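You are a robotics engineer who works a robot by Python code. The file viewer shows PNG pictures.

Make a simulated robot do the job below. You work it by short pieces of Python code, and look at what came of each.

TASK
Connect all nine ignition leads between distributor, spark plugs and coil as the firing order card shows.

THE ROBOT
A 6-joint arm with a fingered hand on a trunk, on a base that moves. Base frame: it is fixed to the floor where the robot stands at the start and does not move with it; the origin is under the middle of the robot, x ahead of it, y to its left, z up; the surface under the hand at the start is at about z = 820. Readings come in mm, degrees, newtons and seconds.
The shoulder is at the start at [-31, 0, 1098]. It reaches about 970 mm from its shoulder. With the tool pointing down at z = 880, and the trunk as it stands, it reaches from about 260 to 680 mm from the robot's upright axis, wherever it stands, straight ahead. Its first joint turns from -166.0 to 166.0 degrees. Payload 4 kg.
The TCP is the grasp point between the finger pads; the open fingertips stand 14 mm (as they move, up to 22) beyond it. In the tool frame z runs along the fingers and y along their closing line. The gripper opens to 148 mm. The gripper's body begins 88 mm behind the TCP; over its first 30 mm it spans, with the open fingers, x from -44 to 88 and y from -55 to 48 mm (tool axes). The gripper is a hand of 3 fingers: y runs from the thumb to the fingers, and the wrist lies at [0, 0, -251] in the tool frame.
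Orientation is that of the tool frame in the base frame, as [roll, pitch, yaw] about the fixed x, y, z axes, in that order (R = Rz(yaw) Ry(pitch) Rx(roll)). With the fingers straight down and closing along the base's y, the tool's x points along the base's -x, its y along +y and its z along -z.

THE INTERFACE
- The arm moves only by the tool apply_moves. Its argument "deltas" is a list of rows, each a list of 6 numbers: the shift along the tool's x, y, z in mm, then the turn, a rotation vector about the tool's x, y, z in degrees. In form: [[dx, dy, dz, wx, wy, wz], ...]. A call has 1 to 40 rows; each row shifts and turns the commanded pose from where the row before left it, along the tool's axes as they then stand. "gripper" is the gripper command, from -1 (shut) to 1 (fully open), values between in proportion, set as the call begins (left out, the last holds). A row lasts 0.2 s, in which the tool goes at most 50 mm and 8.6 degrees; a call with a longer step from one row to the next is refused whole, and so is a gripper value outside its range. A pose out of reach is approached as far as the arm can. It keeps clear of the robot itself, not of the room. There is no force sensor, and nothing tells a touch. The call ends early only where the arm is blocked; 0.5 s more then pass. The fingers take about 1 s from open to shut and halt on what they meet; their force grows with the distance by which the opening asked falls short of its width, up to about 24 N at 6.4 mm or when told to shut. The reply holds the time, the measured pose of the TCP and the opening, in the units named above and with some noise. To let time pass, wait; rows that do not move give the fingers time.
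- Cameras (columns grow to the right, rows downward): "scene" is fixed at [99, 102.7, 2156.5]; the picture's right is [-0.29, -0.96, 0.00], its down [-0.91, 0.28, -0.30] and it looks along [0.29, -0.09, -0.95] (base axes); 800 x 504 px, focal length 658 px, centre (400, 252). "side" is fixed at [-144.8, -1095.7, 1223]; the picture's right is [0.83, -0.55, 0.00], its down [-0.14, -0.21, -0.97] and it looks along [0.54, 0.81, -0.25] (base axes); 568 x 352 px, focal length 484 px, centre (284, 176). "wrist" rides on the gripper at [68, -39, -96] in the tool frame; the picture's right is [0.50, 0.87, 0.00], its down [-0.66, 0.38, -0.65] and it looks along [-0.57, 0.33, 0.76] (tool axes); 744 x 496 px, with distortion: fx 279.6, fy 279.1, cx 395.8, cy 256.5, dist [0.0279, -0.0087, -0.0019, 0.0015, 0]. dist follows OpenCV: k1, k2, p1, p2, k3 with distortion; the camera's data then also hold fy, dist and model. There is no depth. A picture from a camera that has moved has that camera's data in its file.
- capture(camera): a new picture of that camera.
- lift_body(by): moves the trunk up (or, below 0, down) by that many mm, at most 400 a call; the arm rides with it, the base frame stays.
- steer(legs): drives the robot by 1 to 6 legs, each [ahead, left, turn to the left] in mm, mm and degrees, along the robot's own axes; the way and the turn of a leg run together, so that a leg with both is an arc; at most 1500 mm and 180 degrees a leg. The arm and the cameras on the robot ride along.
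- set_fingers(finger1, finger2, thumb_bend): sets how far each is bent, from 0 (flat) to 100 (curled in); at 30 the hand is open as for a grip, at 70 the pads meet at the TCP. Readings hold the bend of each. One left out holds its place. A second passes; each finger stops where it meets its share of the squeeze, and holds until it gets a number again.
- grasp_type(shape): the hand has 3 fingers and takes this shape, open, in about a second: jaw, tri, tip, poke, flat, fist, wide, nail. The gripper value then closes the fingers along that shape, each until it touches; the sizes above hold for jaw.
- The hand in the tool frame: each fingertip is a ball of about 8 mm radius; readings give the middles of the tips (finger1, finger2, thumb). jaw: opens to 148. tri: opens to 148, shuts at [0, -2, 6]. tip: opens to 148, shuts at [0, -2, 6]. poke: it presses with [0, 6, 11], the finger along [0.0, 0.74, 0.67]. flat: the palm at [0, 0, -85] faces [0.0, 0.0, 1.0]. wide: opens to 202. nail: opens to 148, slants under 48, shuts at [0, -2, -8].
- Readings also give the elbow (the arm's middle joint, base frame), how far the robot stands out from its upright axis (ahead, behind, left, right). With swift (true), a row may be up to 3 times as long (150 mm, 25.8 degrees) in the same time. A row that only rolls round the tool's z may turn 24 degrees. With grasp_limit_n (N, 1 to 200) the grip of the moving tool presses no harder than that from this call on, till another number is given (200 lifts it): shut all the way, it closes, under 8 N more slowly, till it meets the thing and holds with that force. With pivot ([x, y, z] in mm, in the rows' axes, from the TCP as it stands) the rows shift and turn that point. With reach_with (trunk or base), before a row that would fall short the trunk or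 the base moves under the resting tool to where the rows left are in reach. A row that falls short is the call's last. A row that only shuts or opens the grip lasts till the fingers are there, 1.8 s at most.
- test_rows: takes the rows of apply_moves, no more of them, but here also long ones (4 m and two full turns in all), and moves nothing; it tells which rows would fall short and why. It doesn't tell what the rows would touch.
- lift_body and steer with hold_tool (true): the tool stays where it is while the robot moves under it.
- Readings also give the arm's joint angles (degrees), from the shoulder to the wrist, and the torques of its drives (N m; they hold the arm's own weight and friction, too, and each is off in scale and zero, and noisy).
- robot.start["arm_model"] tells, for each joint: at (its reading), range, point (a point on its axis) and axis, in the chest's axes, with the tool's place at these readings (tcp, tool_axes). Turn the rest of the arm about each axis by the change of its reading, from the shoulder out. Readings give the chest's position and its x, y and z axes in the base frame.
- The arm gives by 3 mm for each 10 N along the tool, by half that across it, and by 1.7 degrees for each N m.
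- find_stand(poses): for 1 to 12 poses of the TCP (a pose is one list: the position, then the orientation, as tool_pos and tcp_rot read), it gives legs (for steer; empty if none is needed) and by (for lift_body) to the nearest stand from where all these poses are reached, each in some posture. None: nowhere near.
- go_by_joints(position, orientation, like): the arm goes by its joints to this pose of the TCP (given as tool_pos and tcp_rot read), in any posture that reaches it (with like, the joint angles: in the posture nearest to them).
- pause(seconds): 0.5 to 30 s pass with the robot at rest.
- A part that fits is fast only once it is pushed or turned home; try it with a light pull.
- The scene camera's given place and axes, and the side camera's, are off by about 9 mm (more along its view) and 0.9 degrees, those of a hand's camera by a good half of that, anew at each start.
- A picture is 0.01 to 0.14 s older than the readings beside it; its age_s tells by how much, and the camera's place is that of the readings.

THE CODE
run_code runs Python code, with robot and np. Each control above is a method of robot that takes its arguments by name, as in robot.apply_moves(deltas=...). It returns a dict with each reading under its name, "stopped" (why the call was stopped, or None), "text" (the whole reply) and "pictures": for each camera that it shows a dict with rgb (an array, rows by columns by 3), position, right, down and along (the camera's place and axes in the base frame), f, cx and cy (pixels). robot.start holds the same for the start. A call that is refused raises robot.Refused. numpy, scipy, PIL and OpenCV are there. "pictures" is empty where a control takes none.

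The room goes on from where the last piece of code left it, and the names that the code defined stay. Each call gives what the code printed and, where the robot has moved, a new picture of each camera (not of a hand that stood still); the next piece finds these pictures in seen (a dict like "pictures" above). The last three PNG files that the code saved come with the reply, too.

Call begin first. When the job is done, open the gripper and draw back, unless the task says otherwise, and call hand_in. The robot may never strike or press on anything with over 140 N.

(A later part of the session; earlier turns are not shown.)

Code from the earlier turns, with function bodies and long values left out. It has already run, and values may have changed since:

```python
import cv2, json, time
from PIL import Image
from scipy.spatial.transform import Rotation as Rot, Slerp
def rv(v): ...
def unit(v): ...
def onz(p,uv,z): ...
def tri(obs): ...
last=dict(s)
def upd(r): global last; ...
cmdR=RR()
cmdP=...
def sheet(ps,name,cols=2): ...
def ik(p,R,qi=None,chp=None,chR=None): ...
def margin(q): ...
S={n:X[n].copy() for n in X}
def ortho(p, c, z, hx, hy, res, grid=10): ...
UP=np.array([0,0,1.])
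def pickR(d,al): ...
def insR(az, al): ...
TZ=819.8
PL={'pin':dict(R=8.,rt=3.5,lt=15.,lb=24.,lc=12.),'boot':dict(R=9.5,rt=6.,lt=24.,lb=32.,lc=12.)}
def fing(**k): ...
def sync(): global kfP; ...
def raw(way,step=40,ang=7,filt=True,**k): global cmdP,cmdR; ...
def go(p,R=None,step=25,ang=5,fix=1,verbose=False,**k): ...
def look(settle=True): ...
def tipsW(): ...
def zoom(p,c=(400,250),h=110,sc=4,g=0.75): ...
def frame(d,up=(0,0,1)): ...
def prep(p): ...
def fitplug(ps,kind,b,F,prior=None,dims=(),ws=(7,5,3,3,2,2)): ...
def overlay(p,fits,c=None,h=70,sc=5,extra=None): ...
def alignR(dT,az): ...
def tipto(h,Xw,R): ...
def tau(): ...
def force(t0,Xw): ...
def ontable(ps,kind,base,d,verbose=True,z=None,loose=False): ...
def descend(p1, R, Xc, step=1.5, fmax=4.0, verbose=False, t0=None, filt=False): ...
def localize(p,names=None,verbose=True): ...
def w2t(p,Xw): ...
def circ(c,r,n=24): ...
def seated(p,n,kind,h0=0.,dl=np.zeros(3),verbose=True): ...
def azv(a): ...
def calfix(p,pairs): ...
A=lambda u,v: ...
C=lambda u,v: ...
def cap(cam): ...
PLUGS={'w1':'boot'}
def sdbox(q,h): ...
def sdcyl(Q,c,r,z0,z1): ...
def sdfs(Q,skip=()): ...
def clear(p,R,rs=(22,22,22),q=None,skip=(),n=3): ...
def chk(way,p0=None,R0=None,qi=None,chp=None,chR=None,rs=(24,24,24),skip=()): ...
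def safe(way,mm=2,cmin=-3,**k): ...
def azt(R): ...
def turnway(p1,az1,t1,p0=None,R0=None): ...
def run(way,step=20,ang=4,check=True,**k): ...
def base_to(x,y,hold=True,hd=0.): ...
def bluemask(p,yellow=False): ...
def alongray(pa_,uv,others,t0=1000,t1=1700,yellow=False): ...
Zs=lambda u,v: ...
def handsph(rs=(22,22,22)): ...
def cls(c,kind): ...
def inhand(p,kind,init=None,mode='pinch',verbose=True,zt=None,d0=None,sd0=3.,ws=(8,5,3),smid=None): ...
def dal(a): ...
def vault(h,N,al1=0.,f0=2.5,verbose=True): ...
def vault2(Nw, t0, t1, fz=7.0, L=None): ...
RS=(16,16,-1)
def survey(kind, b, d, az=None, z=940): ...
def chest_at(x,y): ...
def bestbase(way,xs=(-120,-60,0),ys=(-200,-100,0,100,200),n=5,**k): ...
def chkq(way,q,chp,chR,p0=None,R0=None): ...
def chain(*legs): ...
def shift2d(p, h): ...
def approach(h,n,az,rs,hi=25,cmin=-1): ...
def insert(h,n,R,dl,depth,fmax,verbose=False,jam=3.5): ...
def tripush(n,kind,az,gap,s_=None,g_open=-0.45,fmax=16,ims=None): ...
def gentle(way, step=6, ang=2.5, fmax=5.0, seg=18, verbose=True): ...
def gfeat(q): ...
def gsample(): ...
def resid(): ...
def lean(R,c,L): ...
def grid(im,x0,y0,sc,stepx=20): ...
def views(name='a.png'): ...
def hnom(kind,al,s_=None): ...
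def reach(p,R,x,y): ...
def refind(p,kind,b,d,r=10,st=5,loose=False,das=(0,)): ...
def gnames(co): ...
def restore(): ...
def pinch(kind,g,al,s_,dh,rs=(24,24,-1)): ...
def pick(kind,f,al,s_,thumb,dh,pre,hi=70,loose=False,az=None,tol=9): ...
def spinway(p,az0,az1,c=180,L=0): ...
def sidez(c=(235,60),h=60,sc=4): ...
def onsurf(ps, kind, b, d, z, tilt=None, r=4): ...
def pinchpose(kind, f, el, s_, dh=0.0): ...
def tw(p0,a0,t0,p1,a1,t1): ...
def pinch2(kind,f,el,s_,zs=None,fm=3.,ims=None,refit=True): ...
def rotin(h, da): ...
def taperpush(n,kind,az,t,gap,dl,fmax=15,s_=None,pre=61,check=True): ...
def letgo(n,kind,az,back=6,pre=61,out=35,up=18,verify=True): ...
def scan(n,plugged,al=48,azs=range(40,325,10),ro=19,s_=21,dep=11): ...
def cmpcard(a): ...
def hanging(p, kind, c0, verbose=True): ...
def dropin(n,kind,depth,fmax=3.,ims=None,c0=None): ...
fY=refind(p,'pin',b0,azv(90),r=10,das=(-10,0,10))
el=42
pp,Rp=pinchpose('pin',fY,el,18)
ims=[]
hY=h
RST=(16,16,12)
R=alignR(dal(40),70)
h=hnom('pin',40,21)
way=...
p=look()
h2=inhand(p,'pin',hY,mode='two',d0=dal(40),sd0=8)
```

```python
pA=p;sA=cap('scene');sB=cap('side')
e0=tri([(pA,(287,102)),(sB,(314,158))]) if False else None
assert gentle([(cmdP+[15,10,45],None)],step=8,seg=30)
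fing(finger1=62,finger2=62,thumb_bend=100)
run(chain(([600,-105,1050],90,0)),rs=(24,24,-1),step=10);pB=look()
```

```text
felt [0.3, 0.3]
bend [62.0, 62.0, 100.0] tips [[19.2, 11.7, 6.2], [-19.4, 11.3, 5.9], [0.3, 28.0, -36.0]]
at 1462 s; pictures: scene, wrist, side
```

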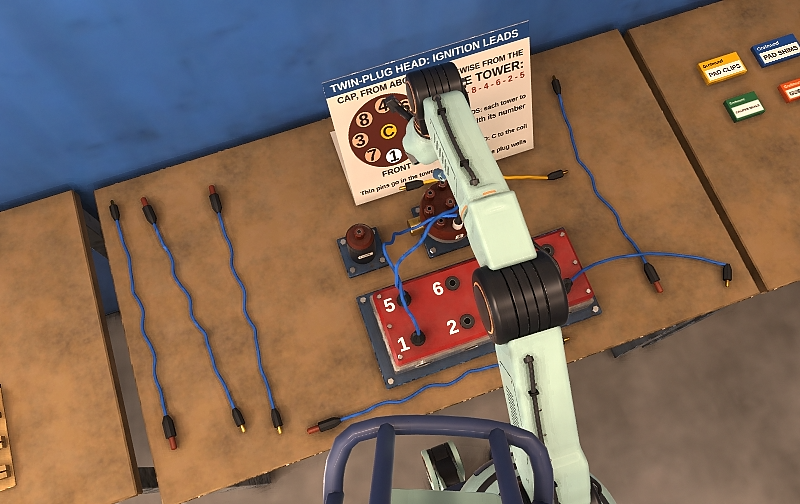

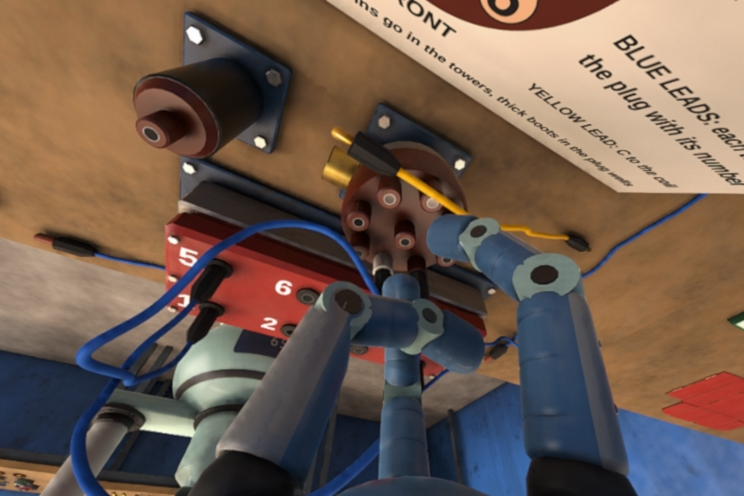

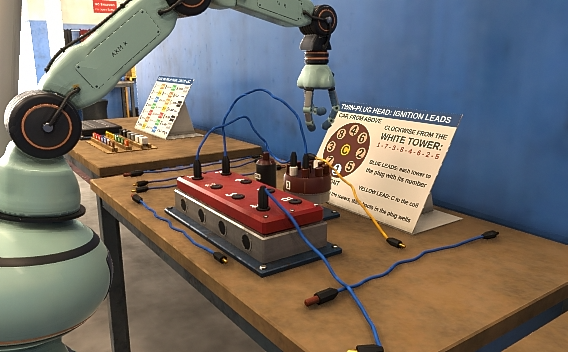

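```python
e0,r0=tri([(pA,(287,102)),(pB,(399,172))]);t0_,r1=tri([(pA,(91,104)),(pB,(333,130))]);print(e0,r0,t0_,r1,np.linalg.norm(t0_-e0))
d0=unit(t0_-e0);fs_=[fitplug([pA,pB],'pin',e0+d0*36,frame(d0)@rv([0,0,a_]),lambda b,F:[0.],ws=(7,5,3,2,2)) for a_ in (0,22)]
fY=max(fs_,key=lambda f:f['n']);print(fY['b'],fY['d'],fY['n'],fY['N'],fY['rms'])
sheet([overlay(pA,fY,h=110,sc=2),overlay(pB,fY,h=55,sc=4)],'b.png',2)
def cablepose(f,kind,al,back=8.):
    # pinch on the cable, 'back' mm behind the plug, plug at angle al to the tool
    m=PL[kind];c=f['b']-f['d']*(m['lb']+m['lc']+back);tl=np.degrees(np.arcsin(f['d'][2]));R=pickR(f['d'],al-tl)
    return c-R@np.array([0,3.2,6.]),R,c
for al in (45,55,65):
    pp,Rp,c=cablepose(fY,'pin',al,9);print(al,c,azt(Rp),chk(chain((pp+[0,0,35],*azt(Rp)),(pp,Rp)),rs=(19,19,-1)))
```

```text
[ 603.72 -100.04  955.47] [array([-0.6,  0.6]), array([ 0.4, -0.1])] [605.98 -47.84 953.84] [array([2.5, 0.7]), array([-0.5, -0.6])] 52.27390349084838
[605.9  -62.07 954.3 ] [ 0.04  1.   -0.08] 345 472 0.3387907790929952
45 [ 604.23 -106.91  957.69] (np.float64(87.86606779184046), np.float64(-40.68171116396417)) {'q': [15.0, 46.0, 0.0, 64.0, 43.0, 78.0, 61.0], 'margin': 34.6, 'err': 0.0, 'jump': 7.4, 'clear': [(-9.0, 'towers', 'finger'), (10.6, 'cap', 'finger'), (22.4, 'plug T5', 'finger')]}
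55 [ 604.23 -106.91  957.69] (np.float64(87.86606779184046), np.float64(-30.681711163964167)) {'q': [12.0, 43.0, 0.0, 65.0, 34.0, 72.0, 67.0], 'margin': 39.1, 'err': 0.0, 'jump': 8.4, 'clear': [(-8.2, 'towers', 'finger'), (11.5, 'cap', 'finger'), (25.2, 'plug T5', 'finger')]}
65 [ 604.23 -106.91  957.69] (np.float64(87.86606779184046), np.float64(-20.681711163964184)) {'q': [9.0, 40.0, 0.0, 67.0, 24.0, 69.0, 74.0], 'margin': 40.9, 'err': 0.0, 'jump': 7.7, 'clear': [(-7.2, 'towers', 'finger'), (12.5, 'cap', 'finger'), (30.3, 'plug T5', 'finger')]}
at 1462 s; pictures: b.png
```

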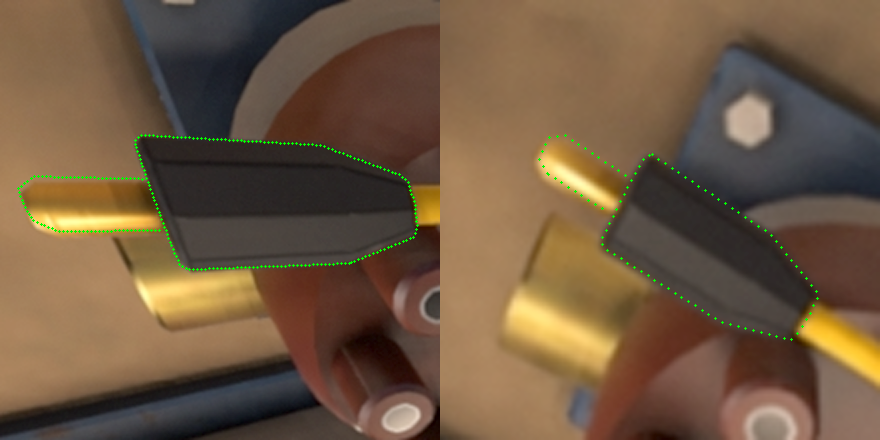

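```python
Rv=insR(88,0);c=fY['b']-fY['d']*14;pp=c-Rv@np.array([0,6,9])
way=[(pp+[0,0,25],Rv),(pp,Rv)];print(safe(way,rs=(22,22,-1)))
go(*way[0],step=8,fix=0);go(pp+[0,0,8],Rv,step=3,fix=0);go(pp,Rv,step=1.5,fix=1);fing(finger1=70,finger2=70)
assert gentle([(cmdP+[-1,40,1],None)],step=4,seg=20,fmax=4);fing(finger1=62,finger2=62)
assert gentle([(cmdP+[0,-10,35],None)],step=6,seg=20,fmax=4);pA=look()
run(chain((cmdP+[0,-25,5],88,-30)),rs=(22,22,-1),step=8);pB=look()
def infree(ps,kind,b,d,r=5):
    out=[];e=unit(np.cross(UP,d))
    for u in (-r,0,r):
        for v in (-r,0,r):
            for w in (-r,0,r):
                try: out.append(fitplug(ps,kind,np.array(b,float)+d*u+e*v+UP*w,frame(d),lambda b,F:[0.],ws=(7,5,3,2)))
                except Exception as ex: pass
    f=max(out,key=lambda f:f['n']-30*f['rms']);print('free fit',f['b'],f['d'],f['n'],f['N'],'%.2f'%f['rms']);return f
fY=infree([pA,pB],'pin',fY['b']+[-1,40,-8],unit(fY['d']+[0,0,-0.1]))
sheet([overlay(pA,fY,h=60,sc=4),overlay(pB,fY,h=60,sc=4)],'b.png',2)
```

```text
{'q': [-3.0, 39.0, 0.0, 66.0, -1.0, 66.0, 95.0], 'margin': 41.5, 'err': 0.0, 'jump': 3.1, 'clear': [(8.6, 'towers', 'finger'), (15.9, 'cap', 'finger'), (54.5, 'plug T1', 'finger')]}
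bend [64.0, 65.0, 100.0] tips [[14.4, 6.2, 10.4], [-14.2, 5.1, 10.0], [-0.1, 28.1, -37.6]]
felt [0.5, 0.6, 0.4]
bend [62.0, 62.0, 100.0] tips [[19.0, 11.4, 5.8], [-18.6, 11.3, 7.4], [-0.1, 28.1, -37.6]]
felt [0.4, 0.2]
free fit [611.61 -23.3  926.24] [ 0.17  0.91 -0.37] 32 243 0.17
at 1480 s; pictures: scene, wrist, side, b.png
```

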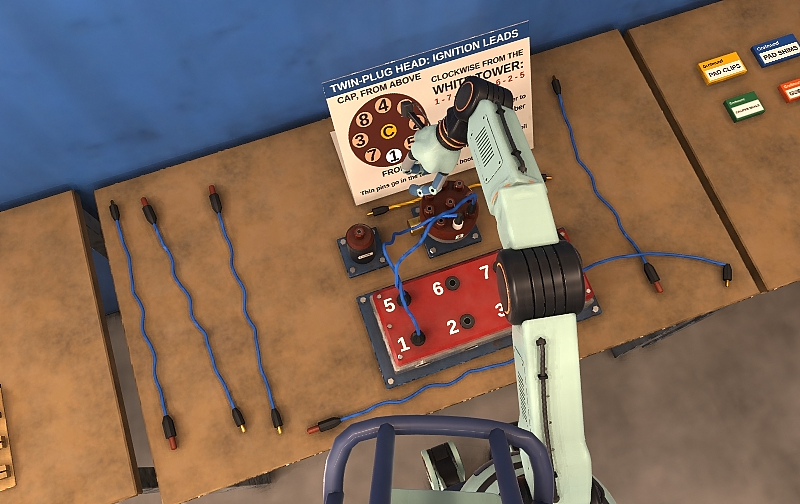

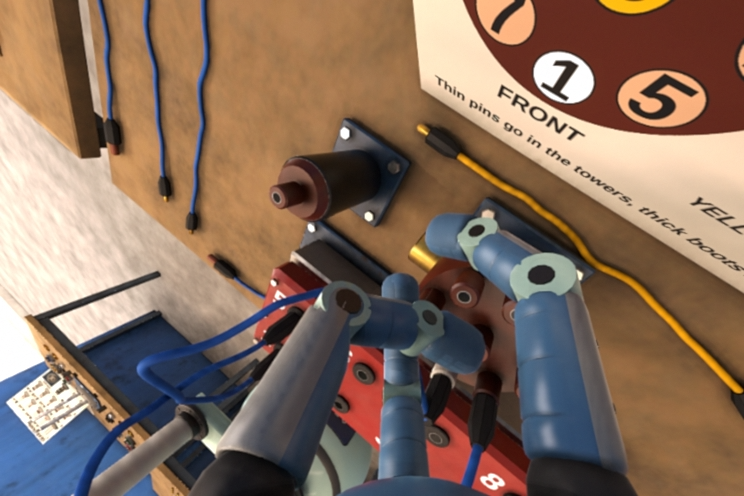

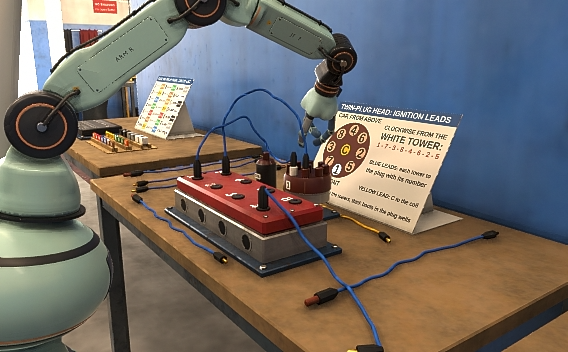

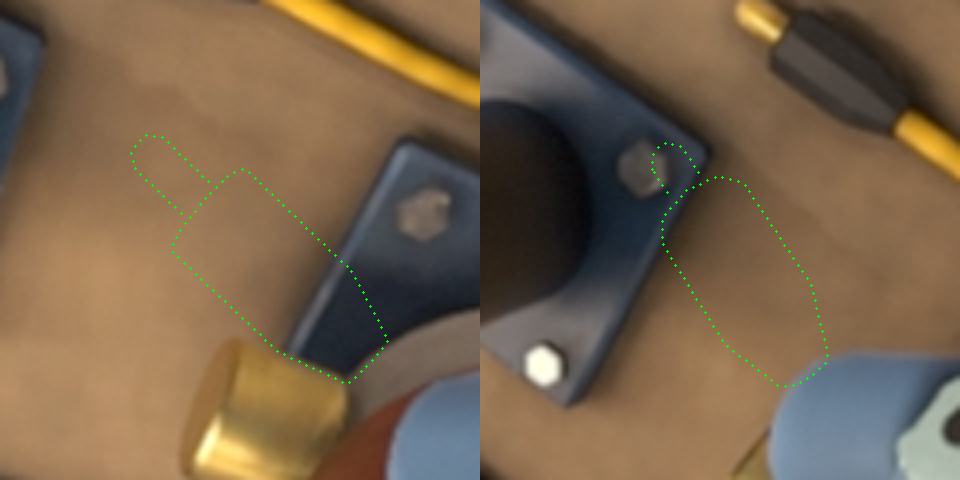

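```python
fL=refind(pB,'pin',onz(pB,(428,134),828),azv(95),r=5,das=(-8,0,8))
for al in (40,48,56):
    h=hnom('pin',al,19)
    print(al,[(az,clear(tipto(h,S['TC']-[0,0,10],alignR(h['d'],az)),alignR(h['d'],az),RS,None,n=1)[0][0]) for az in range(260,325,5)])
run(chain(([600,-150,1060],90,0),([590,-330,1060],130,0),([580,-370,960],262,-10)),rs=(22,22,-1),ang=7,step=20);p=look()
Image.fromarray(ortho(p,(610,-370),828,60,60,0.25,20)).save('b.png')
```

```text
on table [623.65   7.03 827.81] [-0.  1.  0.] roll 0 58 88 0.32
40 [(260, -2.7), (265, -1.6), (270, 0.1), (275, 2.4), (280, 3.9), (285, 1.4), (290, -0.7), (295, -2.2), (300, -2.9), (305, -2.7), (310, -1.6), (315, 0.1), (320, 2.4)]
48 [(260, -2.8), (265, -0.7), (270, 1.9), (275, 2.2), (280, 0.2), (285, -2.0), (290, -3.7), (295, -4.5), (300, -4.2), (305, -2.8), (310, -0.7), (315, 1.9), (320, 4.4)]
56 [(260, -1.6), (265, 1.2), (270, 0.3), (275, -2.3), (280, -3.6), (285, -4.9), (290, -6.0), (295, -5.6), (300, -4.0), (305, -1.6), (310, 1.2), (315, 3.6), (320, 5.8)]
at 1492 s; pictures: scene, wrist, side, b.png
```

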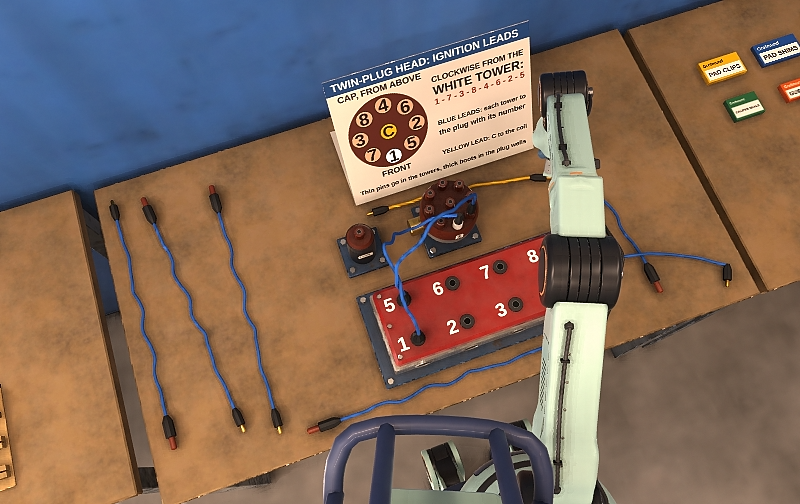

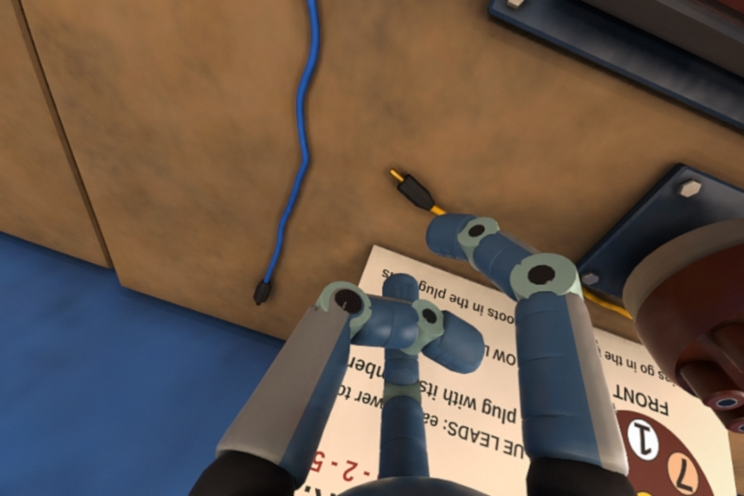

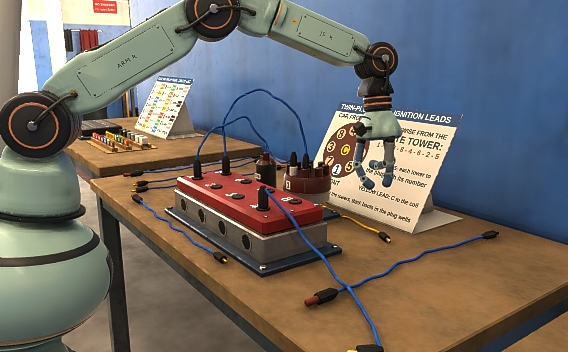

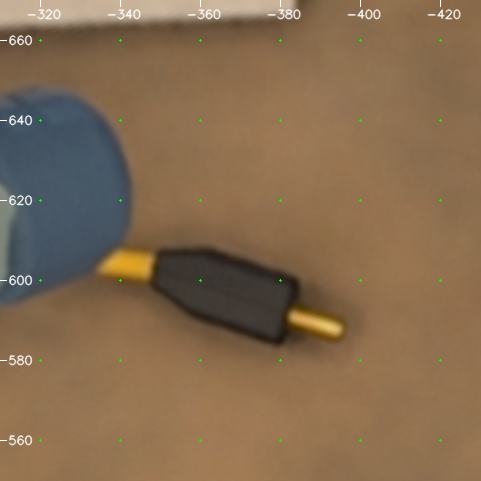

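```python
fR=refind(p,'pin',[592,-382,828],azv(252),r=3);E=fR['b']-fR['d']*36;print(E)
base_to(0,-330)
def cpose(c,az,el): 
    R=pickR(azv(az),el);return np.array(c,float)-R@np.array([0,3.2,6.]),R
c=np.r_[E[:2]-azv(266)[:2]*7,TZ+8.2];pp,Rp=cpose(c,266,58);fing(finger1=64,finger2=64)
way=chain((pp+[0,-10,60],266,-32),(pp+[0,0,20],Rp));print(safe(way+[(pp+[0,0,4],Rp)],rs=(18,18,-1)))
run(way,step=10,rs=(18,18,-1));go(pp+[0,0,16],Rp,step=2,fix=1);p=look()
fR=onsurf(p,'pin',fR['b'],fR['d'],TZ,0,r=2);E=fR['b']-fR['d']*36;print(E)
sheet([overlay(p,fR,h=60,sc=4),cv2.resize(ortho(p,E[:2],827.5,30,30,0.125,10),(480,480))],'b.png',2)
```

```text
on table [ 591.84 -382.91  827.75] [-0.32 -0.95  0.  ] roll -15 69 101 0.26
[ 603.26 -348.77  827.68]
base [-1.1, -336.2, -0.0] None []
bend [64.0, 64.0, 100.0] tips [[15.8, 8.7, 5.9], [-17.3, 9.8, 6.2], [-0.1, 28.1, -37.6]]
{'q': [-11.0, 56.0, 0.0, 62.0, -36.0, 67.0, -57.0], 'margin': 44.5, 'err': 0.0, 'jump': 8.5, 'clear': [(1.1, 'table', 'finger'), (20.6, 'card', 'finger'), (43.1, 'plug T5', 'wrist')]}
fit [ 593.16 -381.84  825.57] [-0.29 -0.96 -0.05] az -106.9 tilt -2.6 roll -2 139 158 0.21
[ 603.61 -347.43  827.21]
at 1503 s; pictures: scene, wrist, side, b.png
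```

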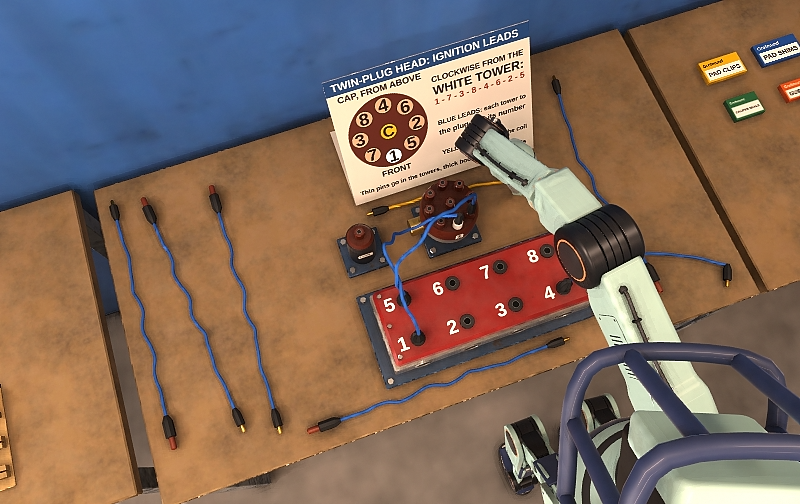

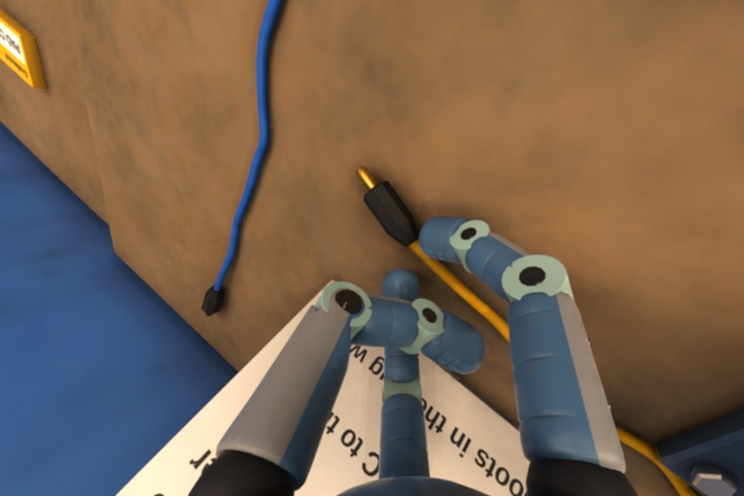

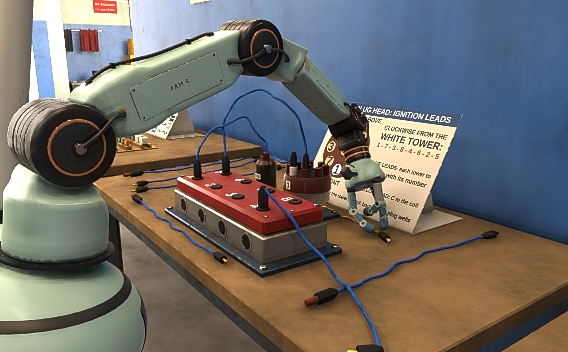

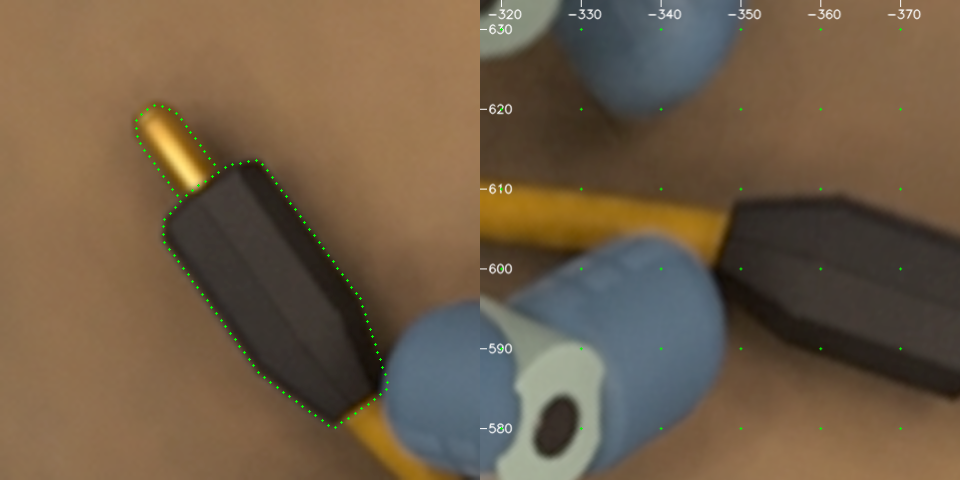

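```python
def cpinch(c,az,el,zs=None):
    pp,Rp=cpose(c,az,el)
    go(pp+[0,0,11],Rp,step=2,fix=0);go(pp+[0,0,9],Rp,step=2,fix=0);t0=tau()
    ok,F=descend(pp+[0,0,2.5],Rp,pp,step=1.0,fmax=2.5,t0=t0);print(ok,F,'left %.1f'%(cmdP[2]-pp[2]))
    assert cmdP[2]-pp[2]<5
    fing(finger1=67.3,finger2=67.3)
    ok,F=descend(pp-[0,0,0.3],Rp,pp,step=1.0,fmax=4.,t0=t0);print(ok,F,'left %.1f'%(cmdP[2]-pp[2]))
    fing(finger1=73,finger2=73);print('tips',tipsW()[:2])
cpinch([604.8,-340.6,TZ+8.0],265,58)
assert gentle([(cmdP+[-6,0,30],None),(cmdP+[-14,5,85],None)],step=6,seg=30,fmax=4);upd(robot.pause(seconds=1))
p=look();print(p['tips']);sheet([zoom(p,(385,225),60,5)],'b.png',1)
```

```text
False [-0.67  1.26  3.59] left 3.5
bend [65.0, 66.0, 100.0] tips [[16.0, 7.4, 4.8], [-13.8, 8.4, 5.1], [0.2, 28.5, -39.0]]
False [-0.52  0.17  5.72] left 0.6
bend [71.0, 71.0, 100.0] tips [[9.7, 0.9, 4.2], [-8.4, 0.0, 4.3], [0.1, 27.7, -40.6]]
tips [[ 595.05 -340.74  831.19]
 [ 613.01 -343.13  831.58]]
felt [0.8, 0.8, 0.5, 0.4]
[[  9.7   0.9   4.2]
 [ -8.4   0.    4.3]
 [ -0.4  26.6 -41.8]]
at 1521 s; pictures: scene, wrist, side, b.png
```

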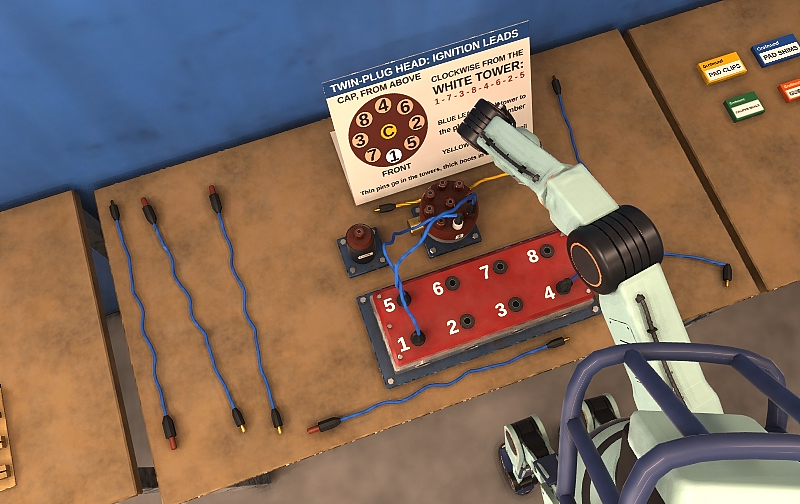

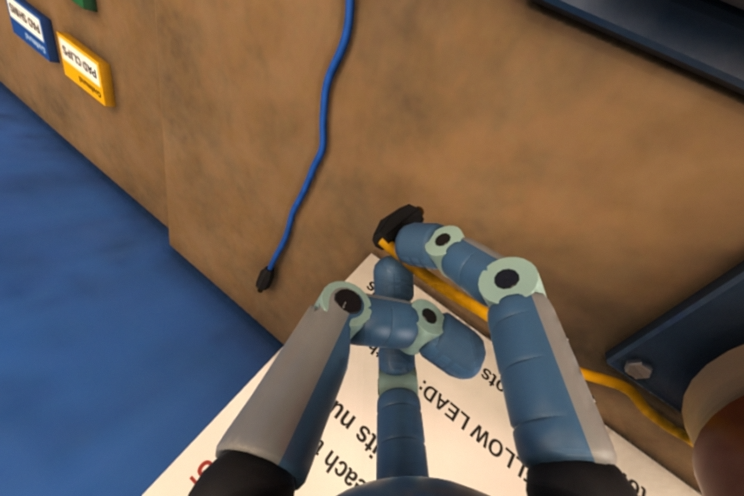

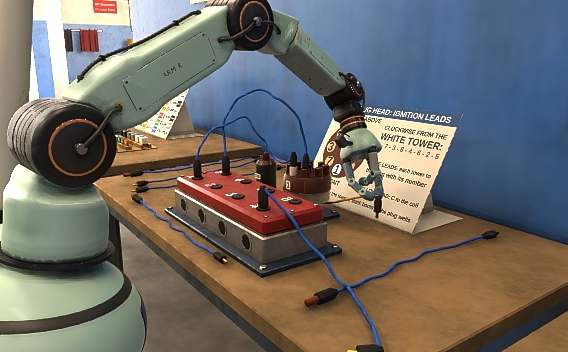

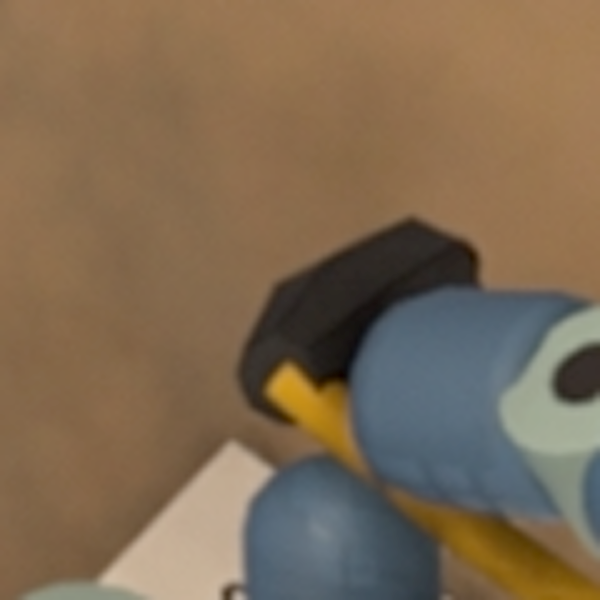

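```python
Rc=insR(295,38);cp=np.array([0,0,6.]);pc=S['TC']+[0,0,50+7+25]-Rc@cp
way=chain(([590,-310,1020],270,-10),([580,-220,1050],285,20),(pc,Rc));print(safe(way+[(pc-[0,0,38],Rc)],rs=(10,10,-1)))
assert gentle(way,step=8,ang=3,seg=60,fmax=4);upd(robot.pause(seconds=1.5))
p=look();print(p['tips']);fh=hanging(p,'pin',cmdP+cmdR@np.array([0,-5,13.]));dl=localize(p)
sheet([overlay(p,fh,c=(370,210),h=65,sc=5,extra=circ(S['TC']-dl,4))],'b.png',1)
```

```text
{'q': [-5.0, 43.0, 0.0, 61.0, 35.0, 84.0, -119.0], 'margin': 27.5, 'err': 0.0, 'jump': 6.4, 'clear': [(17.6, 'plug T1', 'finger'), (18.6, 'plug T5', 'finger'), (39.1, 'towers', 'finger')]}
felt [0.3, 0.2, 0.2, 0.6, 0.6, 0.5, 0.5, 0.3, 0.4, 0.7]
[[  9.6   0.5   3.9]
 [ -8.4   0.    4.3]
 [ -0.7  28.1 -41.3]]
hang: tip [ 550.81 -145.85  976.16] d [-0.   -0.02 -1.  ] end [ 550.85 -144.78 1026.45] end-pinch [  1.36  -4.46 -12.52] 99 147 0.22
rings [('T2', [-0.2, 0.7]), ('T4', [-0.4, 0.4]), ('T6', [-0.3, 0.6]), ('TC', [-0.2, 0.6])] -> true minus believed [ 0.23 -0.6   0.08]
at 1542 s; pictures: scene, wrist, side, b.png
```

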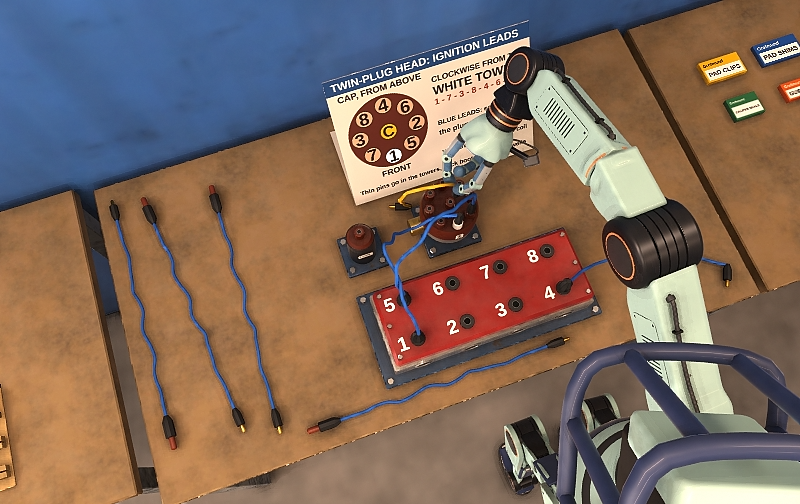

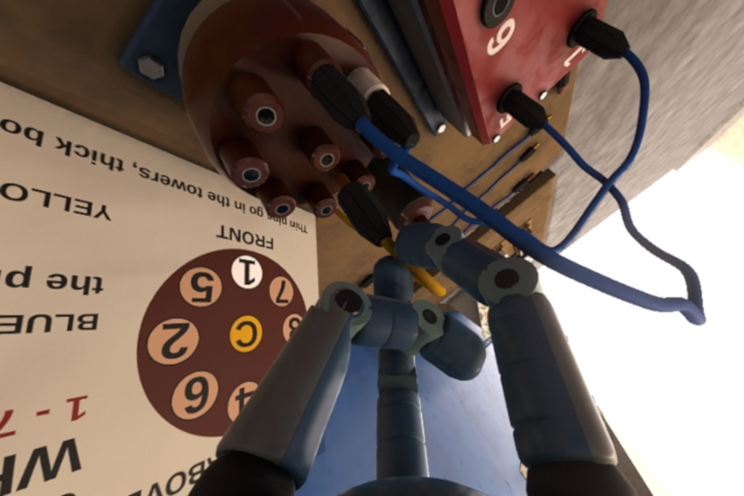

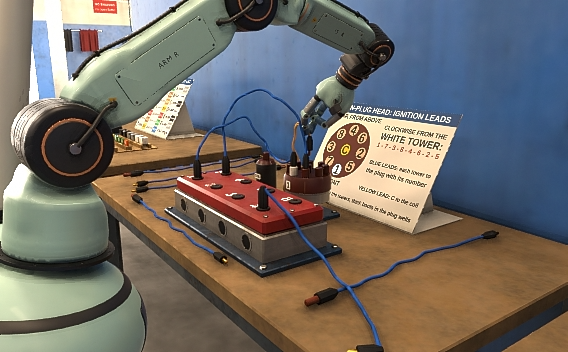

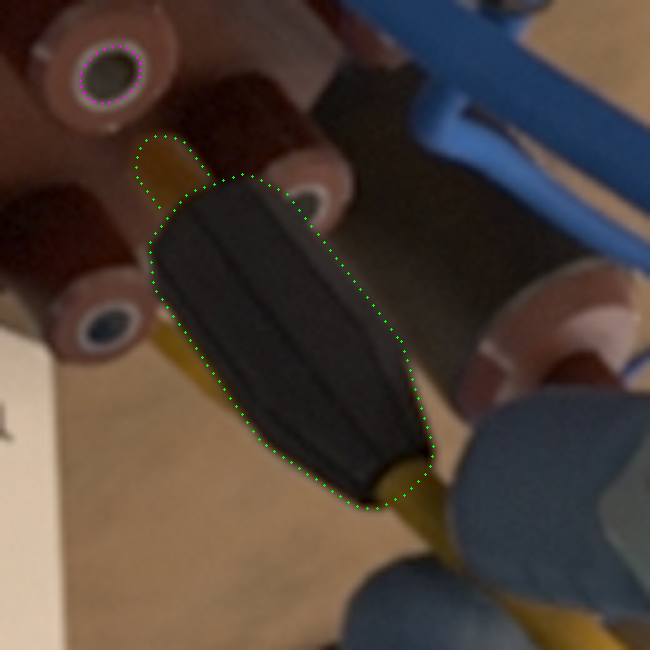

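```python
def dropin(n,kind,fh,depth,fmax=3.,ims=None,hov=5):
    m=PL[kind];off=fh['tip']-cmdP;offe=fh['end']-cmdP;tg=S[n]-fh['dl']
    go(tg+[0,0,hov+7]-off,None,step=3,fix=0);go(tg+[0,0,hov]-off,None,step=1.5,fix=1);upd(robot.pause(seconds=1.2))
    p=look();g=hanging(p,kind,cmdP+offe);dl=localize(p);tg=S[n]-dl;off2=g['tip']-cmdP;print(off,off2)
    if ims is not None: ims.append(overlay(p,g,c=(370,210),h=60,sc=4,extra=circ(tg,4 if kind=='pin' else 7)))
    if g['n']>60 and np.linalg.norm(off-off2)<3: off=(off+off2)/2
    go(tg+[0,0,2.5]-off,None,step=1,fix=0);upd(robot.pause(seconds=1));t0=tau();log=[];p1=tg-off
    for z in np.arange(1.,-depth-.1,-1.5):
        if not raw([(p1+[0,0,z],None)],2,1,filt=False): break
        F=force(t0,tg+[0,0,40]);log.append('%.1f:%.1f'%(-z,F[2]))
        if F[2]>fmax or np.linalg.norm(F[:2])>4: break
    print(' '.join(log),F)
    p=look();f=seated(p,n,kind,max(0,m['lt']-9),dl)
    if ims is not None: ims.append(overlay(p,f,c=(370,210),h=60,sc=4,extra=circ(tg,4 if kind=='pin' else 7)))
    return f,dl,t0
fh['dl']=dl;ims=[];f,dl,t0=dropin('TC','pin',fh,10,fmax=4.5,ims=ims);sheet(ims,'b.png',2)
```

```text
hang: tip [ 550.76 -135.5   959.66] d [-0.01  0.01 -1.  ] end [ 551.4  -135.99 1009.95] end-pinch [  1.53  -4.09 -12.48] 102 144 0.25
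rings [('T2', [0.5, 0.7]), ('T4', [0.4, 0.6]), ('T6', [0.5, 0.7]), ('TC', [0.5, 0.7])] -> true minus believed [-0.4  -0.49 -0.18]
[ -0.4   -3.34 -65.88] [ -0.83  -1.39 -65.84]
-1.0:-0.1 0.5:-0.1 2.0:0.3 3.5:1.0 5.0:1.3 6.5:2.1 8.0:2.7 9.5:3.3 [-0.2   0.19  3.31]
TC gap 8.7 dir [ 0.    0.09 -1.  ] 120 141
at 1558 s; pictures: scene, wrist, side, b.png
```

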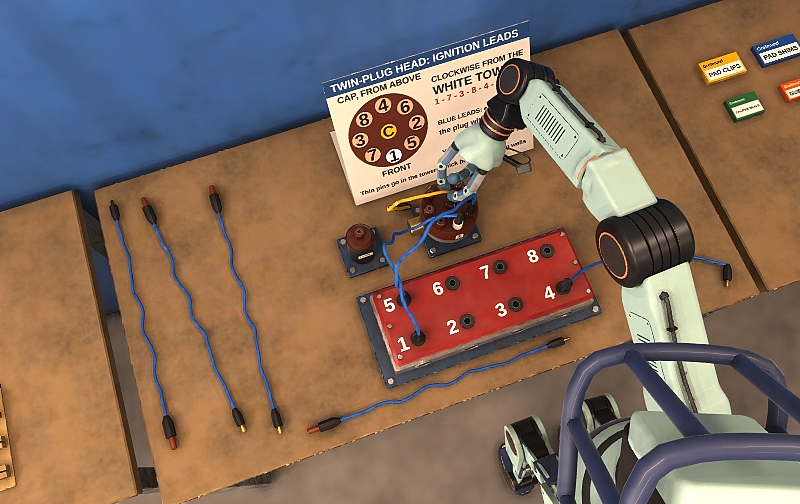

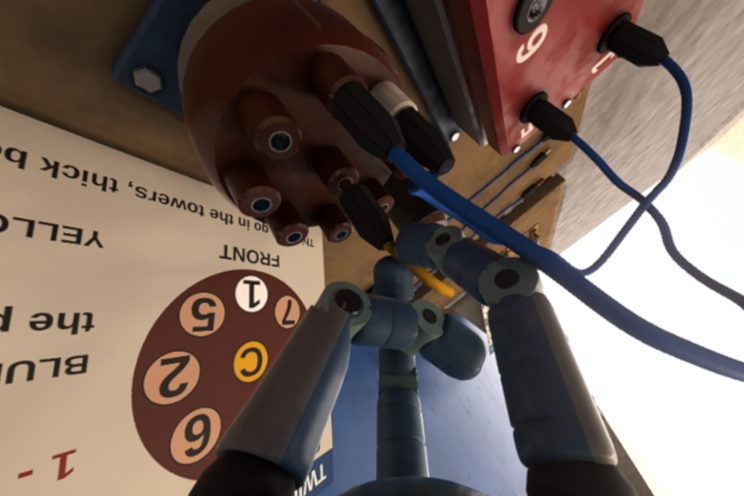

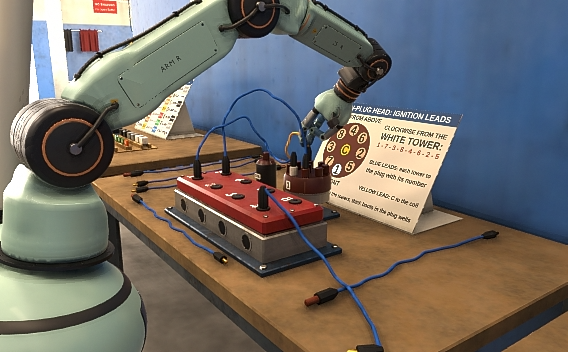

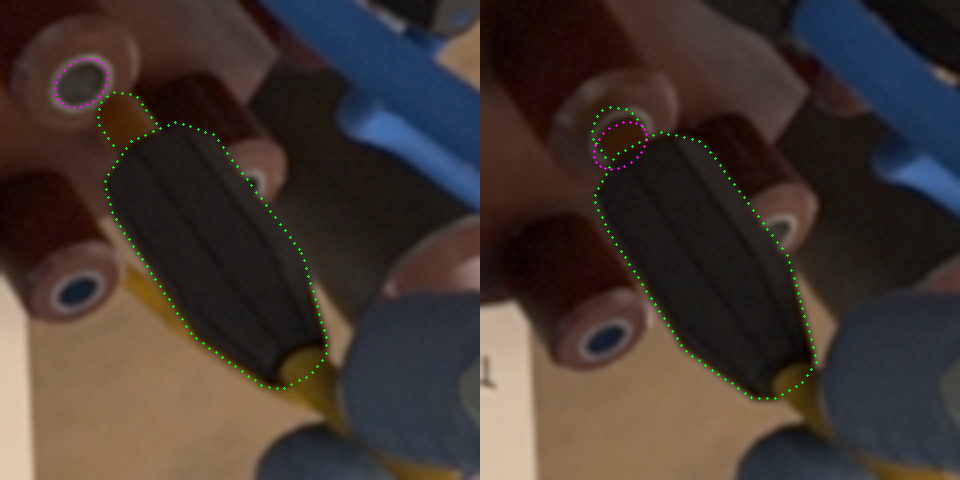

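```python
def strutpush(n,kind,f,dl,t0,goal=4.5,fmax=9.,dz=2.,N=8,tilt=0.):
    m=PL[kind];L=m['lb']+m['lc'];tg=S[n]-dl
    for i in range(N):
        E=f['b']-f['d']*L;err=np.r_[(tg-E)[:2],0];gap=f['b'][2]-tg[2]
        R1=cmdR;p1=cmdP+np.clip(err*0.9,-4,4)-[0,0,dz if np.linalg.norm(err)<3 else 0.5]
        if tilt and i<3:
            az,t=azt(cmdR);R1=insR(az,t+tilt/3);p1=p1+(E-cmdP)-R1@cmdR.T@(E-cmdP)
        raw([(p1,R1)],1.5,1,filt=False);F=force(t0,E)
        p=look();f=seated(p,n,kind,gap-1,dl,verbose=False);gap=f['b'][2]-tg[2]
        print('err',err[:2].round(1),'F',F.round(1),'gap %.1f'%gap,f['d'][:2].round(2),f['n'],p['tips'][:2].round(0).tolist())
        if gap<=goal or F[2]>fmax or f['n']<50: break
    return f,p
f,p=strutpush('TC','pin',f,dl,t0,tilt=9);sheet([overlay(p,f,c=(375,215),h=60,sc=5)],'b.png',1)
```

```text
err [0.6 3.9] F [-0.1  0.4  3.5] gap 9.1 [-0.01  0.06] 118 [[9.0, 1.0, 4.0], [-8.0, 0.0, 4.0]]
err [0.4 2.2] F [-0.1  0.2  1.8] gap 8.2 [-0.06 -0.03] 122 [[8.0, 2.0, 4.0], [-9.0, -0.0, 4.0]]
err [-2.6 -1.3] F [-0.1  1.2  1.7] gap 6.2 [-0.01 -0.  ] 118 [[8.0, 2.0, 4.0], [-8.0, 0.0, 4.0]]
err [-0.4 -0.4] F [-0.   0.5  2.7] gap 5.3 [0.01 0.05] 105 [[8.0, 2.0, 4.0], [-8.0, 0.0, 4.0]]
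err [0.5 1.8] F [-0.8  0.   3.5] gap 4.8 [-0.05 -0.06] 113 [[8.0, 1.0, 3.0], [-9.0, 1.0, 4.0]]
err [-1.4 -2.9] F [0.  0.6 1.9] gap 5.0 [-0.05  0.  ] 107 [[7.0, 1.0, 4.0], [-10.0, 1.0, 5.0]]
err [-1.2 -0.2] F [-0.2  0.4  0.7] gap 5.9 [-0.05  0.01] 122 [[6.0, 2.0, 3.0], [-9.0, 0.0, 5.0]]
err [-1.6  0. ] F [0.1 0.9 1.9] gap 4.9 [-0.05  0.05] 106 [[6.0, 0.0, 2.0], [-9.0, -2.0, 4.0]]
at 1570 s; pictures: scene, wrist, side, b.png
```

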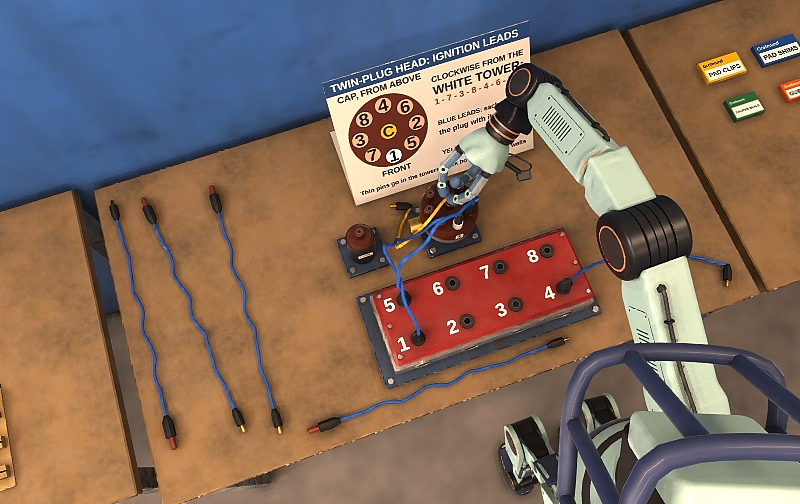

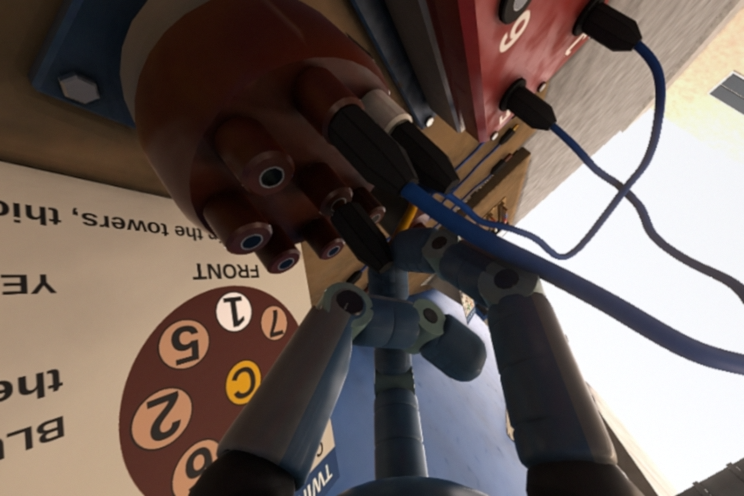

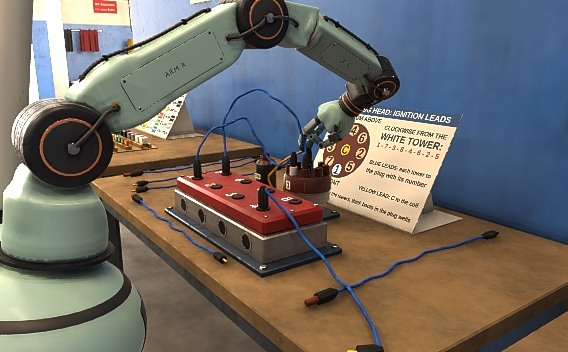

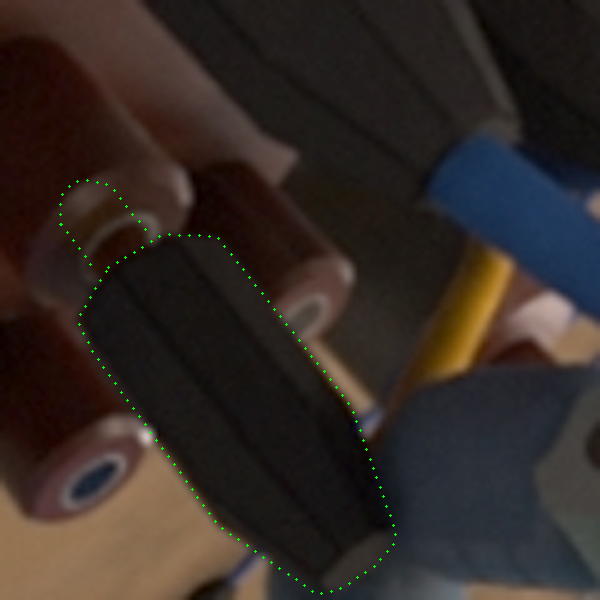

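```python
fing(finger1=64,finger2=64);sync();p=look();f=seated(p,'TC','pin',5,dl)
def besttaper(n,kind,azs,ts=(25,32,40,48,56),s_=None,k=5):
    m=PL[kind];s_=m['lb']+6.5 if s_ is None else s_;out=[]
    for az in azs:
        for t in ts:
            Rr=insR(az,t);pp=S[n]+[0,0,s_-3]-Rr@np.array([0,5.,9.]);q,e=ik(pp,Rr)
            c=min(clear(pp+[0,0,z],Rr,(15,15,-1),q,('plug '+n,),1)[0][0] for z in (0,8))
            if e<1 and margin(q)>5: out.append((c,az,t,round(float(margin(q)))))
    return sorted(out,reverse=True)[:k]
print(besttaper('TC','pin',range(270,320,5),k=10));sheet([overlay(p,f,c=(375,225),h=60,sc=5)],'b.png',1)
```

```text
bend [64.0, 64.0, 100.0] tips [[17.6, 9.4, 5.9], [-18.0, 9.5, 5.7], [-0.2, 27.9, -41.3]]
TC gap 5.4 dir [-0.05 -0.04 -1.  ] 117 166
[(7.3, 290, 32, 40), (7.3, 285, 40, 40), (7.0, 295, 25, 40), (6.9, 300, 25, 36), (6.6, 295, 32, 36), (5.7, 280, 40, 44), (5.6, 290, 40, 36), (5.6, 285, 32, 44), (5.4, 290, 25, 43), (5.4, 275, 48, 45)]
at 1573 s; pictures: scene, wrist, side, b.png
```

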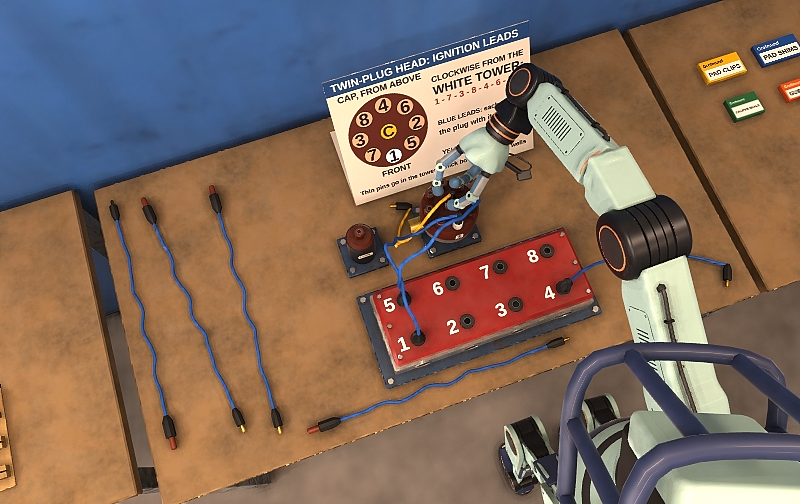

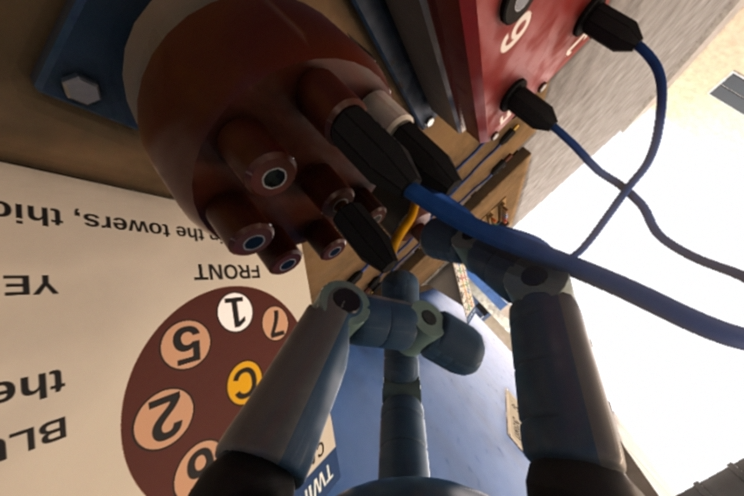

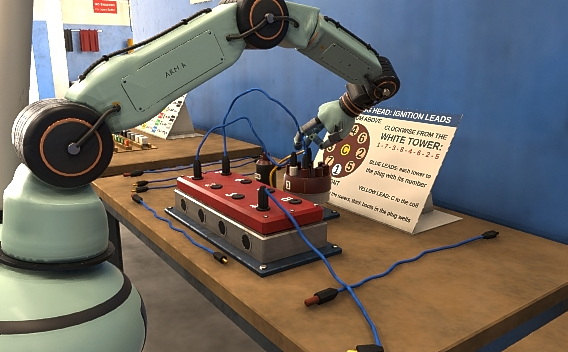

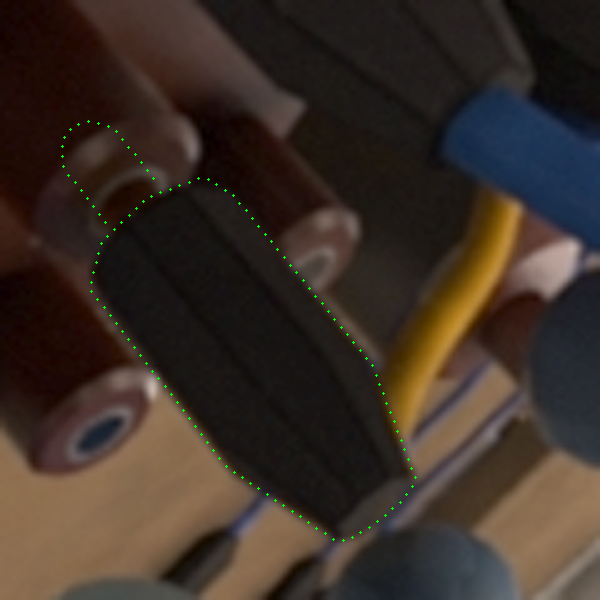

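```python
def taperpush(n,kind,az,t,gap,dl,fmax=15,s_=None,check=True,ky=0.3,cmin=-3):
    m=PL[kind];s_=m['lb']+6.5 if s_ is None else s_;Rr=insR(az,t);c=S[n]-dl+[0,0,gap+s_];cp=np.array([0,5.,9.]);pp=c-Rr@cp
    if check: print(safe([(pp,Rr),(pp-[0,0,gap+6],Rr)],rs=(15,15,-1),skip=('plug '+n,),cmin=cmin))
    R0=cmdR.copy();c0=cmdP+R0@cp;w=Rot.from_matrix(Rr@R0.T).as_rotvec();N=max(2,int(np.degrees(np.linalg.norm(w))/6))
    for i in range(1,N+1):
        Ri=Rot.from_rotvec(w*i/N).as_matrix()@R0;go(c0+(c+[0,0,2]-c0)*min(1,1.6*i/N)-Ri@cp,Ri,step=3,ang=2,fix=0)
    go(pp+[0,0,1],Rr,step=1,fix=0);go(pp,Rr,step=1,fix=0);t0=tau()
    fing(finger1=70,finger2=70);log=[];lat=np.zeros(3);p0=cmdP.copy()
    for z in np.arange(1.5,gap+22,1.5):
        if not raw([(p0+lat-[0,0,z],Rr)],2,1,filt=False): break
        F=force(t0,c);log.append('%.1f:%.1f'%(z,F[2]))
        if np.linalg.norm(F[:2])>1: lat[:2]=np.clip(lat[:2]+np.clip(ky*F[:2],-0.8,0.8),-3,3)
        if F[2]>fmax or np.linalg.norm(F[:2])>7: break
    print(' '.join(log),F,'lat',lat,last['fingertips'])
    return look(False)
p=taperpush('TC','pin',292,34,5.2,dl,fmax=16);ims=[zoom(p,(375,215),60,4)]
raw([(cmdP+[0,0,6],None)],1.5,1,filt=False);fing(finger1=63.5,finger2=63.5);sync();PLUGS['TC']='pin'
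ok=gentle([(cmdP+[4,-4,22],None),(cmdP+[25,-25,45],None)],step=4,seg=12,fmax=4)
p=look();dl=localize(p,verbose=False);f=seated(p,'TC','pin',0,dl);ims.append(overlay(p,f,h=60,sc=4));sheet(ims,'b.png',2)
```

```text
{'q': [-5.0, 42.0, 0.0, 65.0, 32.0, 78.0, -118.0], 'margin': 31.8, 'err': 0.0, 'jump': 5.2, 'clear': [(6.1, 'plug T5', 'finger'), (8.1, 'plug T1', 'finger'), (20.8, 'towers', 'finger')]}
bend [65.0, 68.0, 100.0] tips [[12.1, 5.0, 8.6], [-8.4, 4.4, 7.8], [0.1, 28.0, -39.0]]
1.5:4.8 3.0:7.1 4.5:8.6 6.0:8.8 7.5:9.8 9.0:8.1 10.5:8.5 12.0:10.3 13.5:12.8 15.0:13.4 16.5:14.5 18.0:16.7 [ 1.51  0.85 16.71] lat [-0.21  3.    0.  ] [[14.4, 8.9, 10.1], [-9.1, 6.7, 7.2], [0.4, 27.7, -39.5]]
bend [63.0, 63.0, 100.0] tips [[18.0, 10.3, 8.5], [-18.9, 11.4, 4.9], [-0.3, 28.5, -37.6]]
felt [0.7, 0.2, 0.4, 0.5, 0.3, 0.7]
TC gap -0.9 dir [ 0.02 -0.01 -1.  ] 77 113
at 1593 s; pictures: scene, wrist, side, b.png
```

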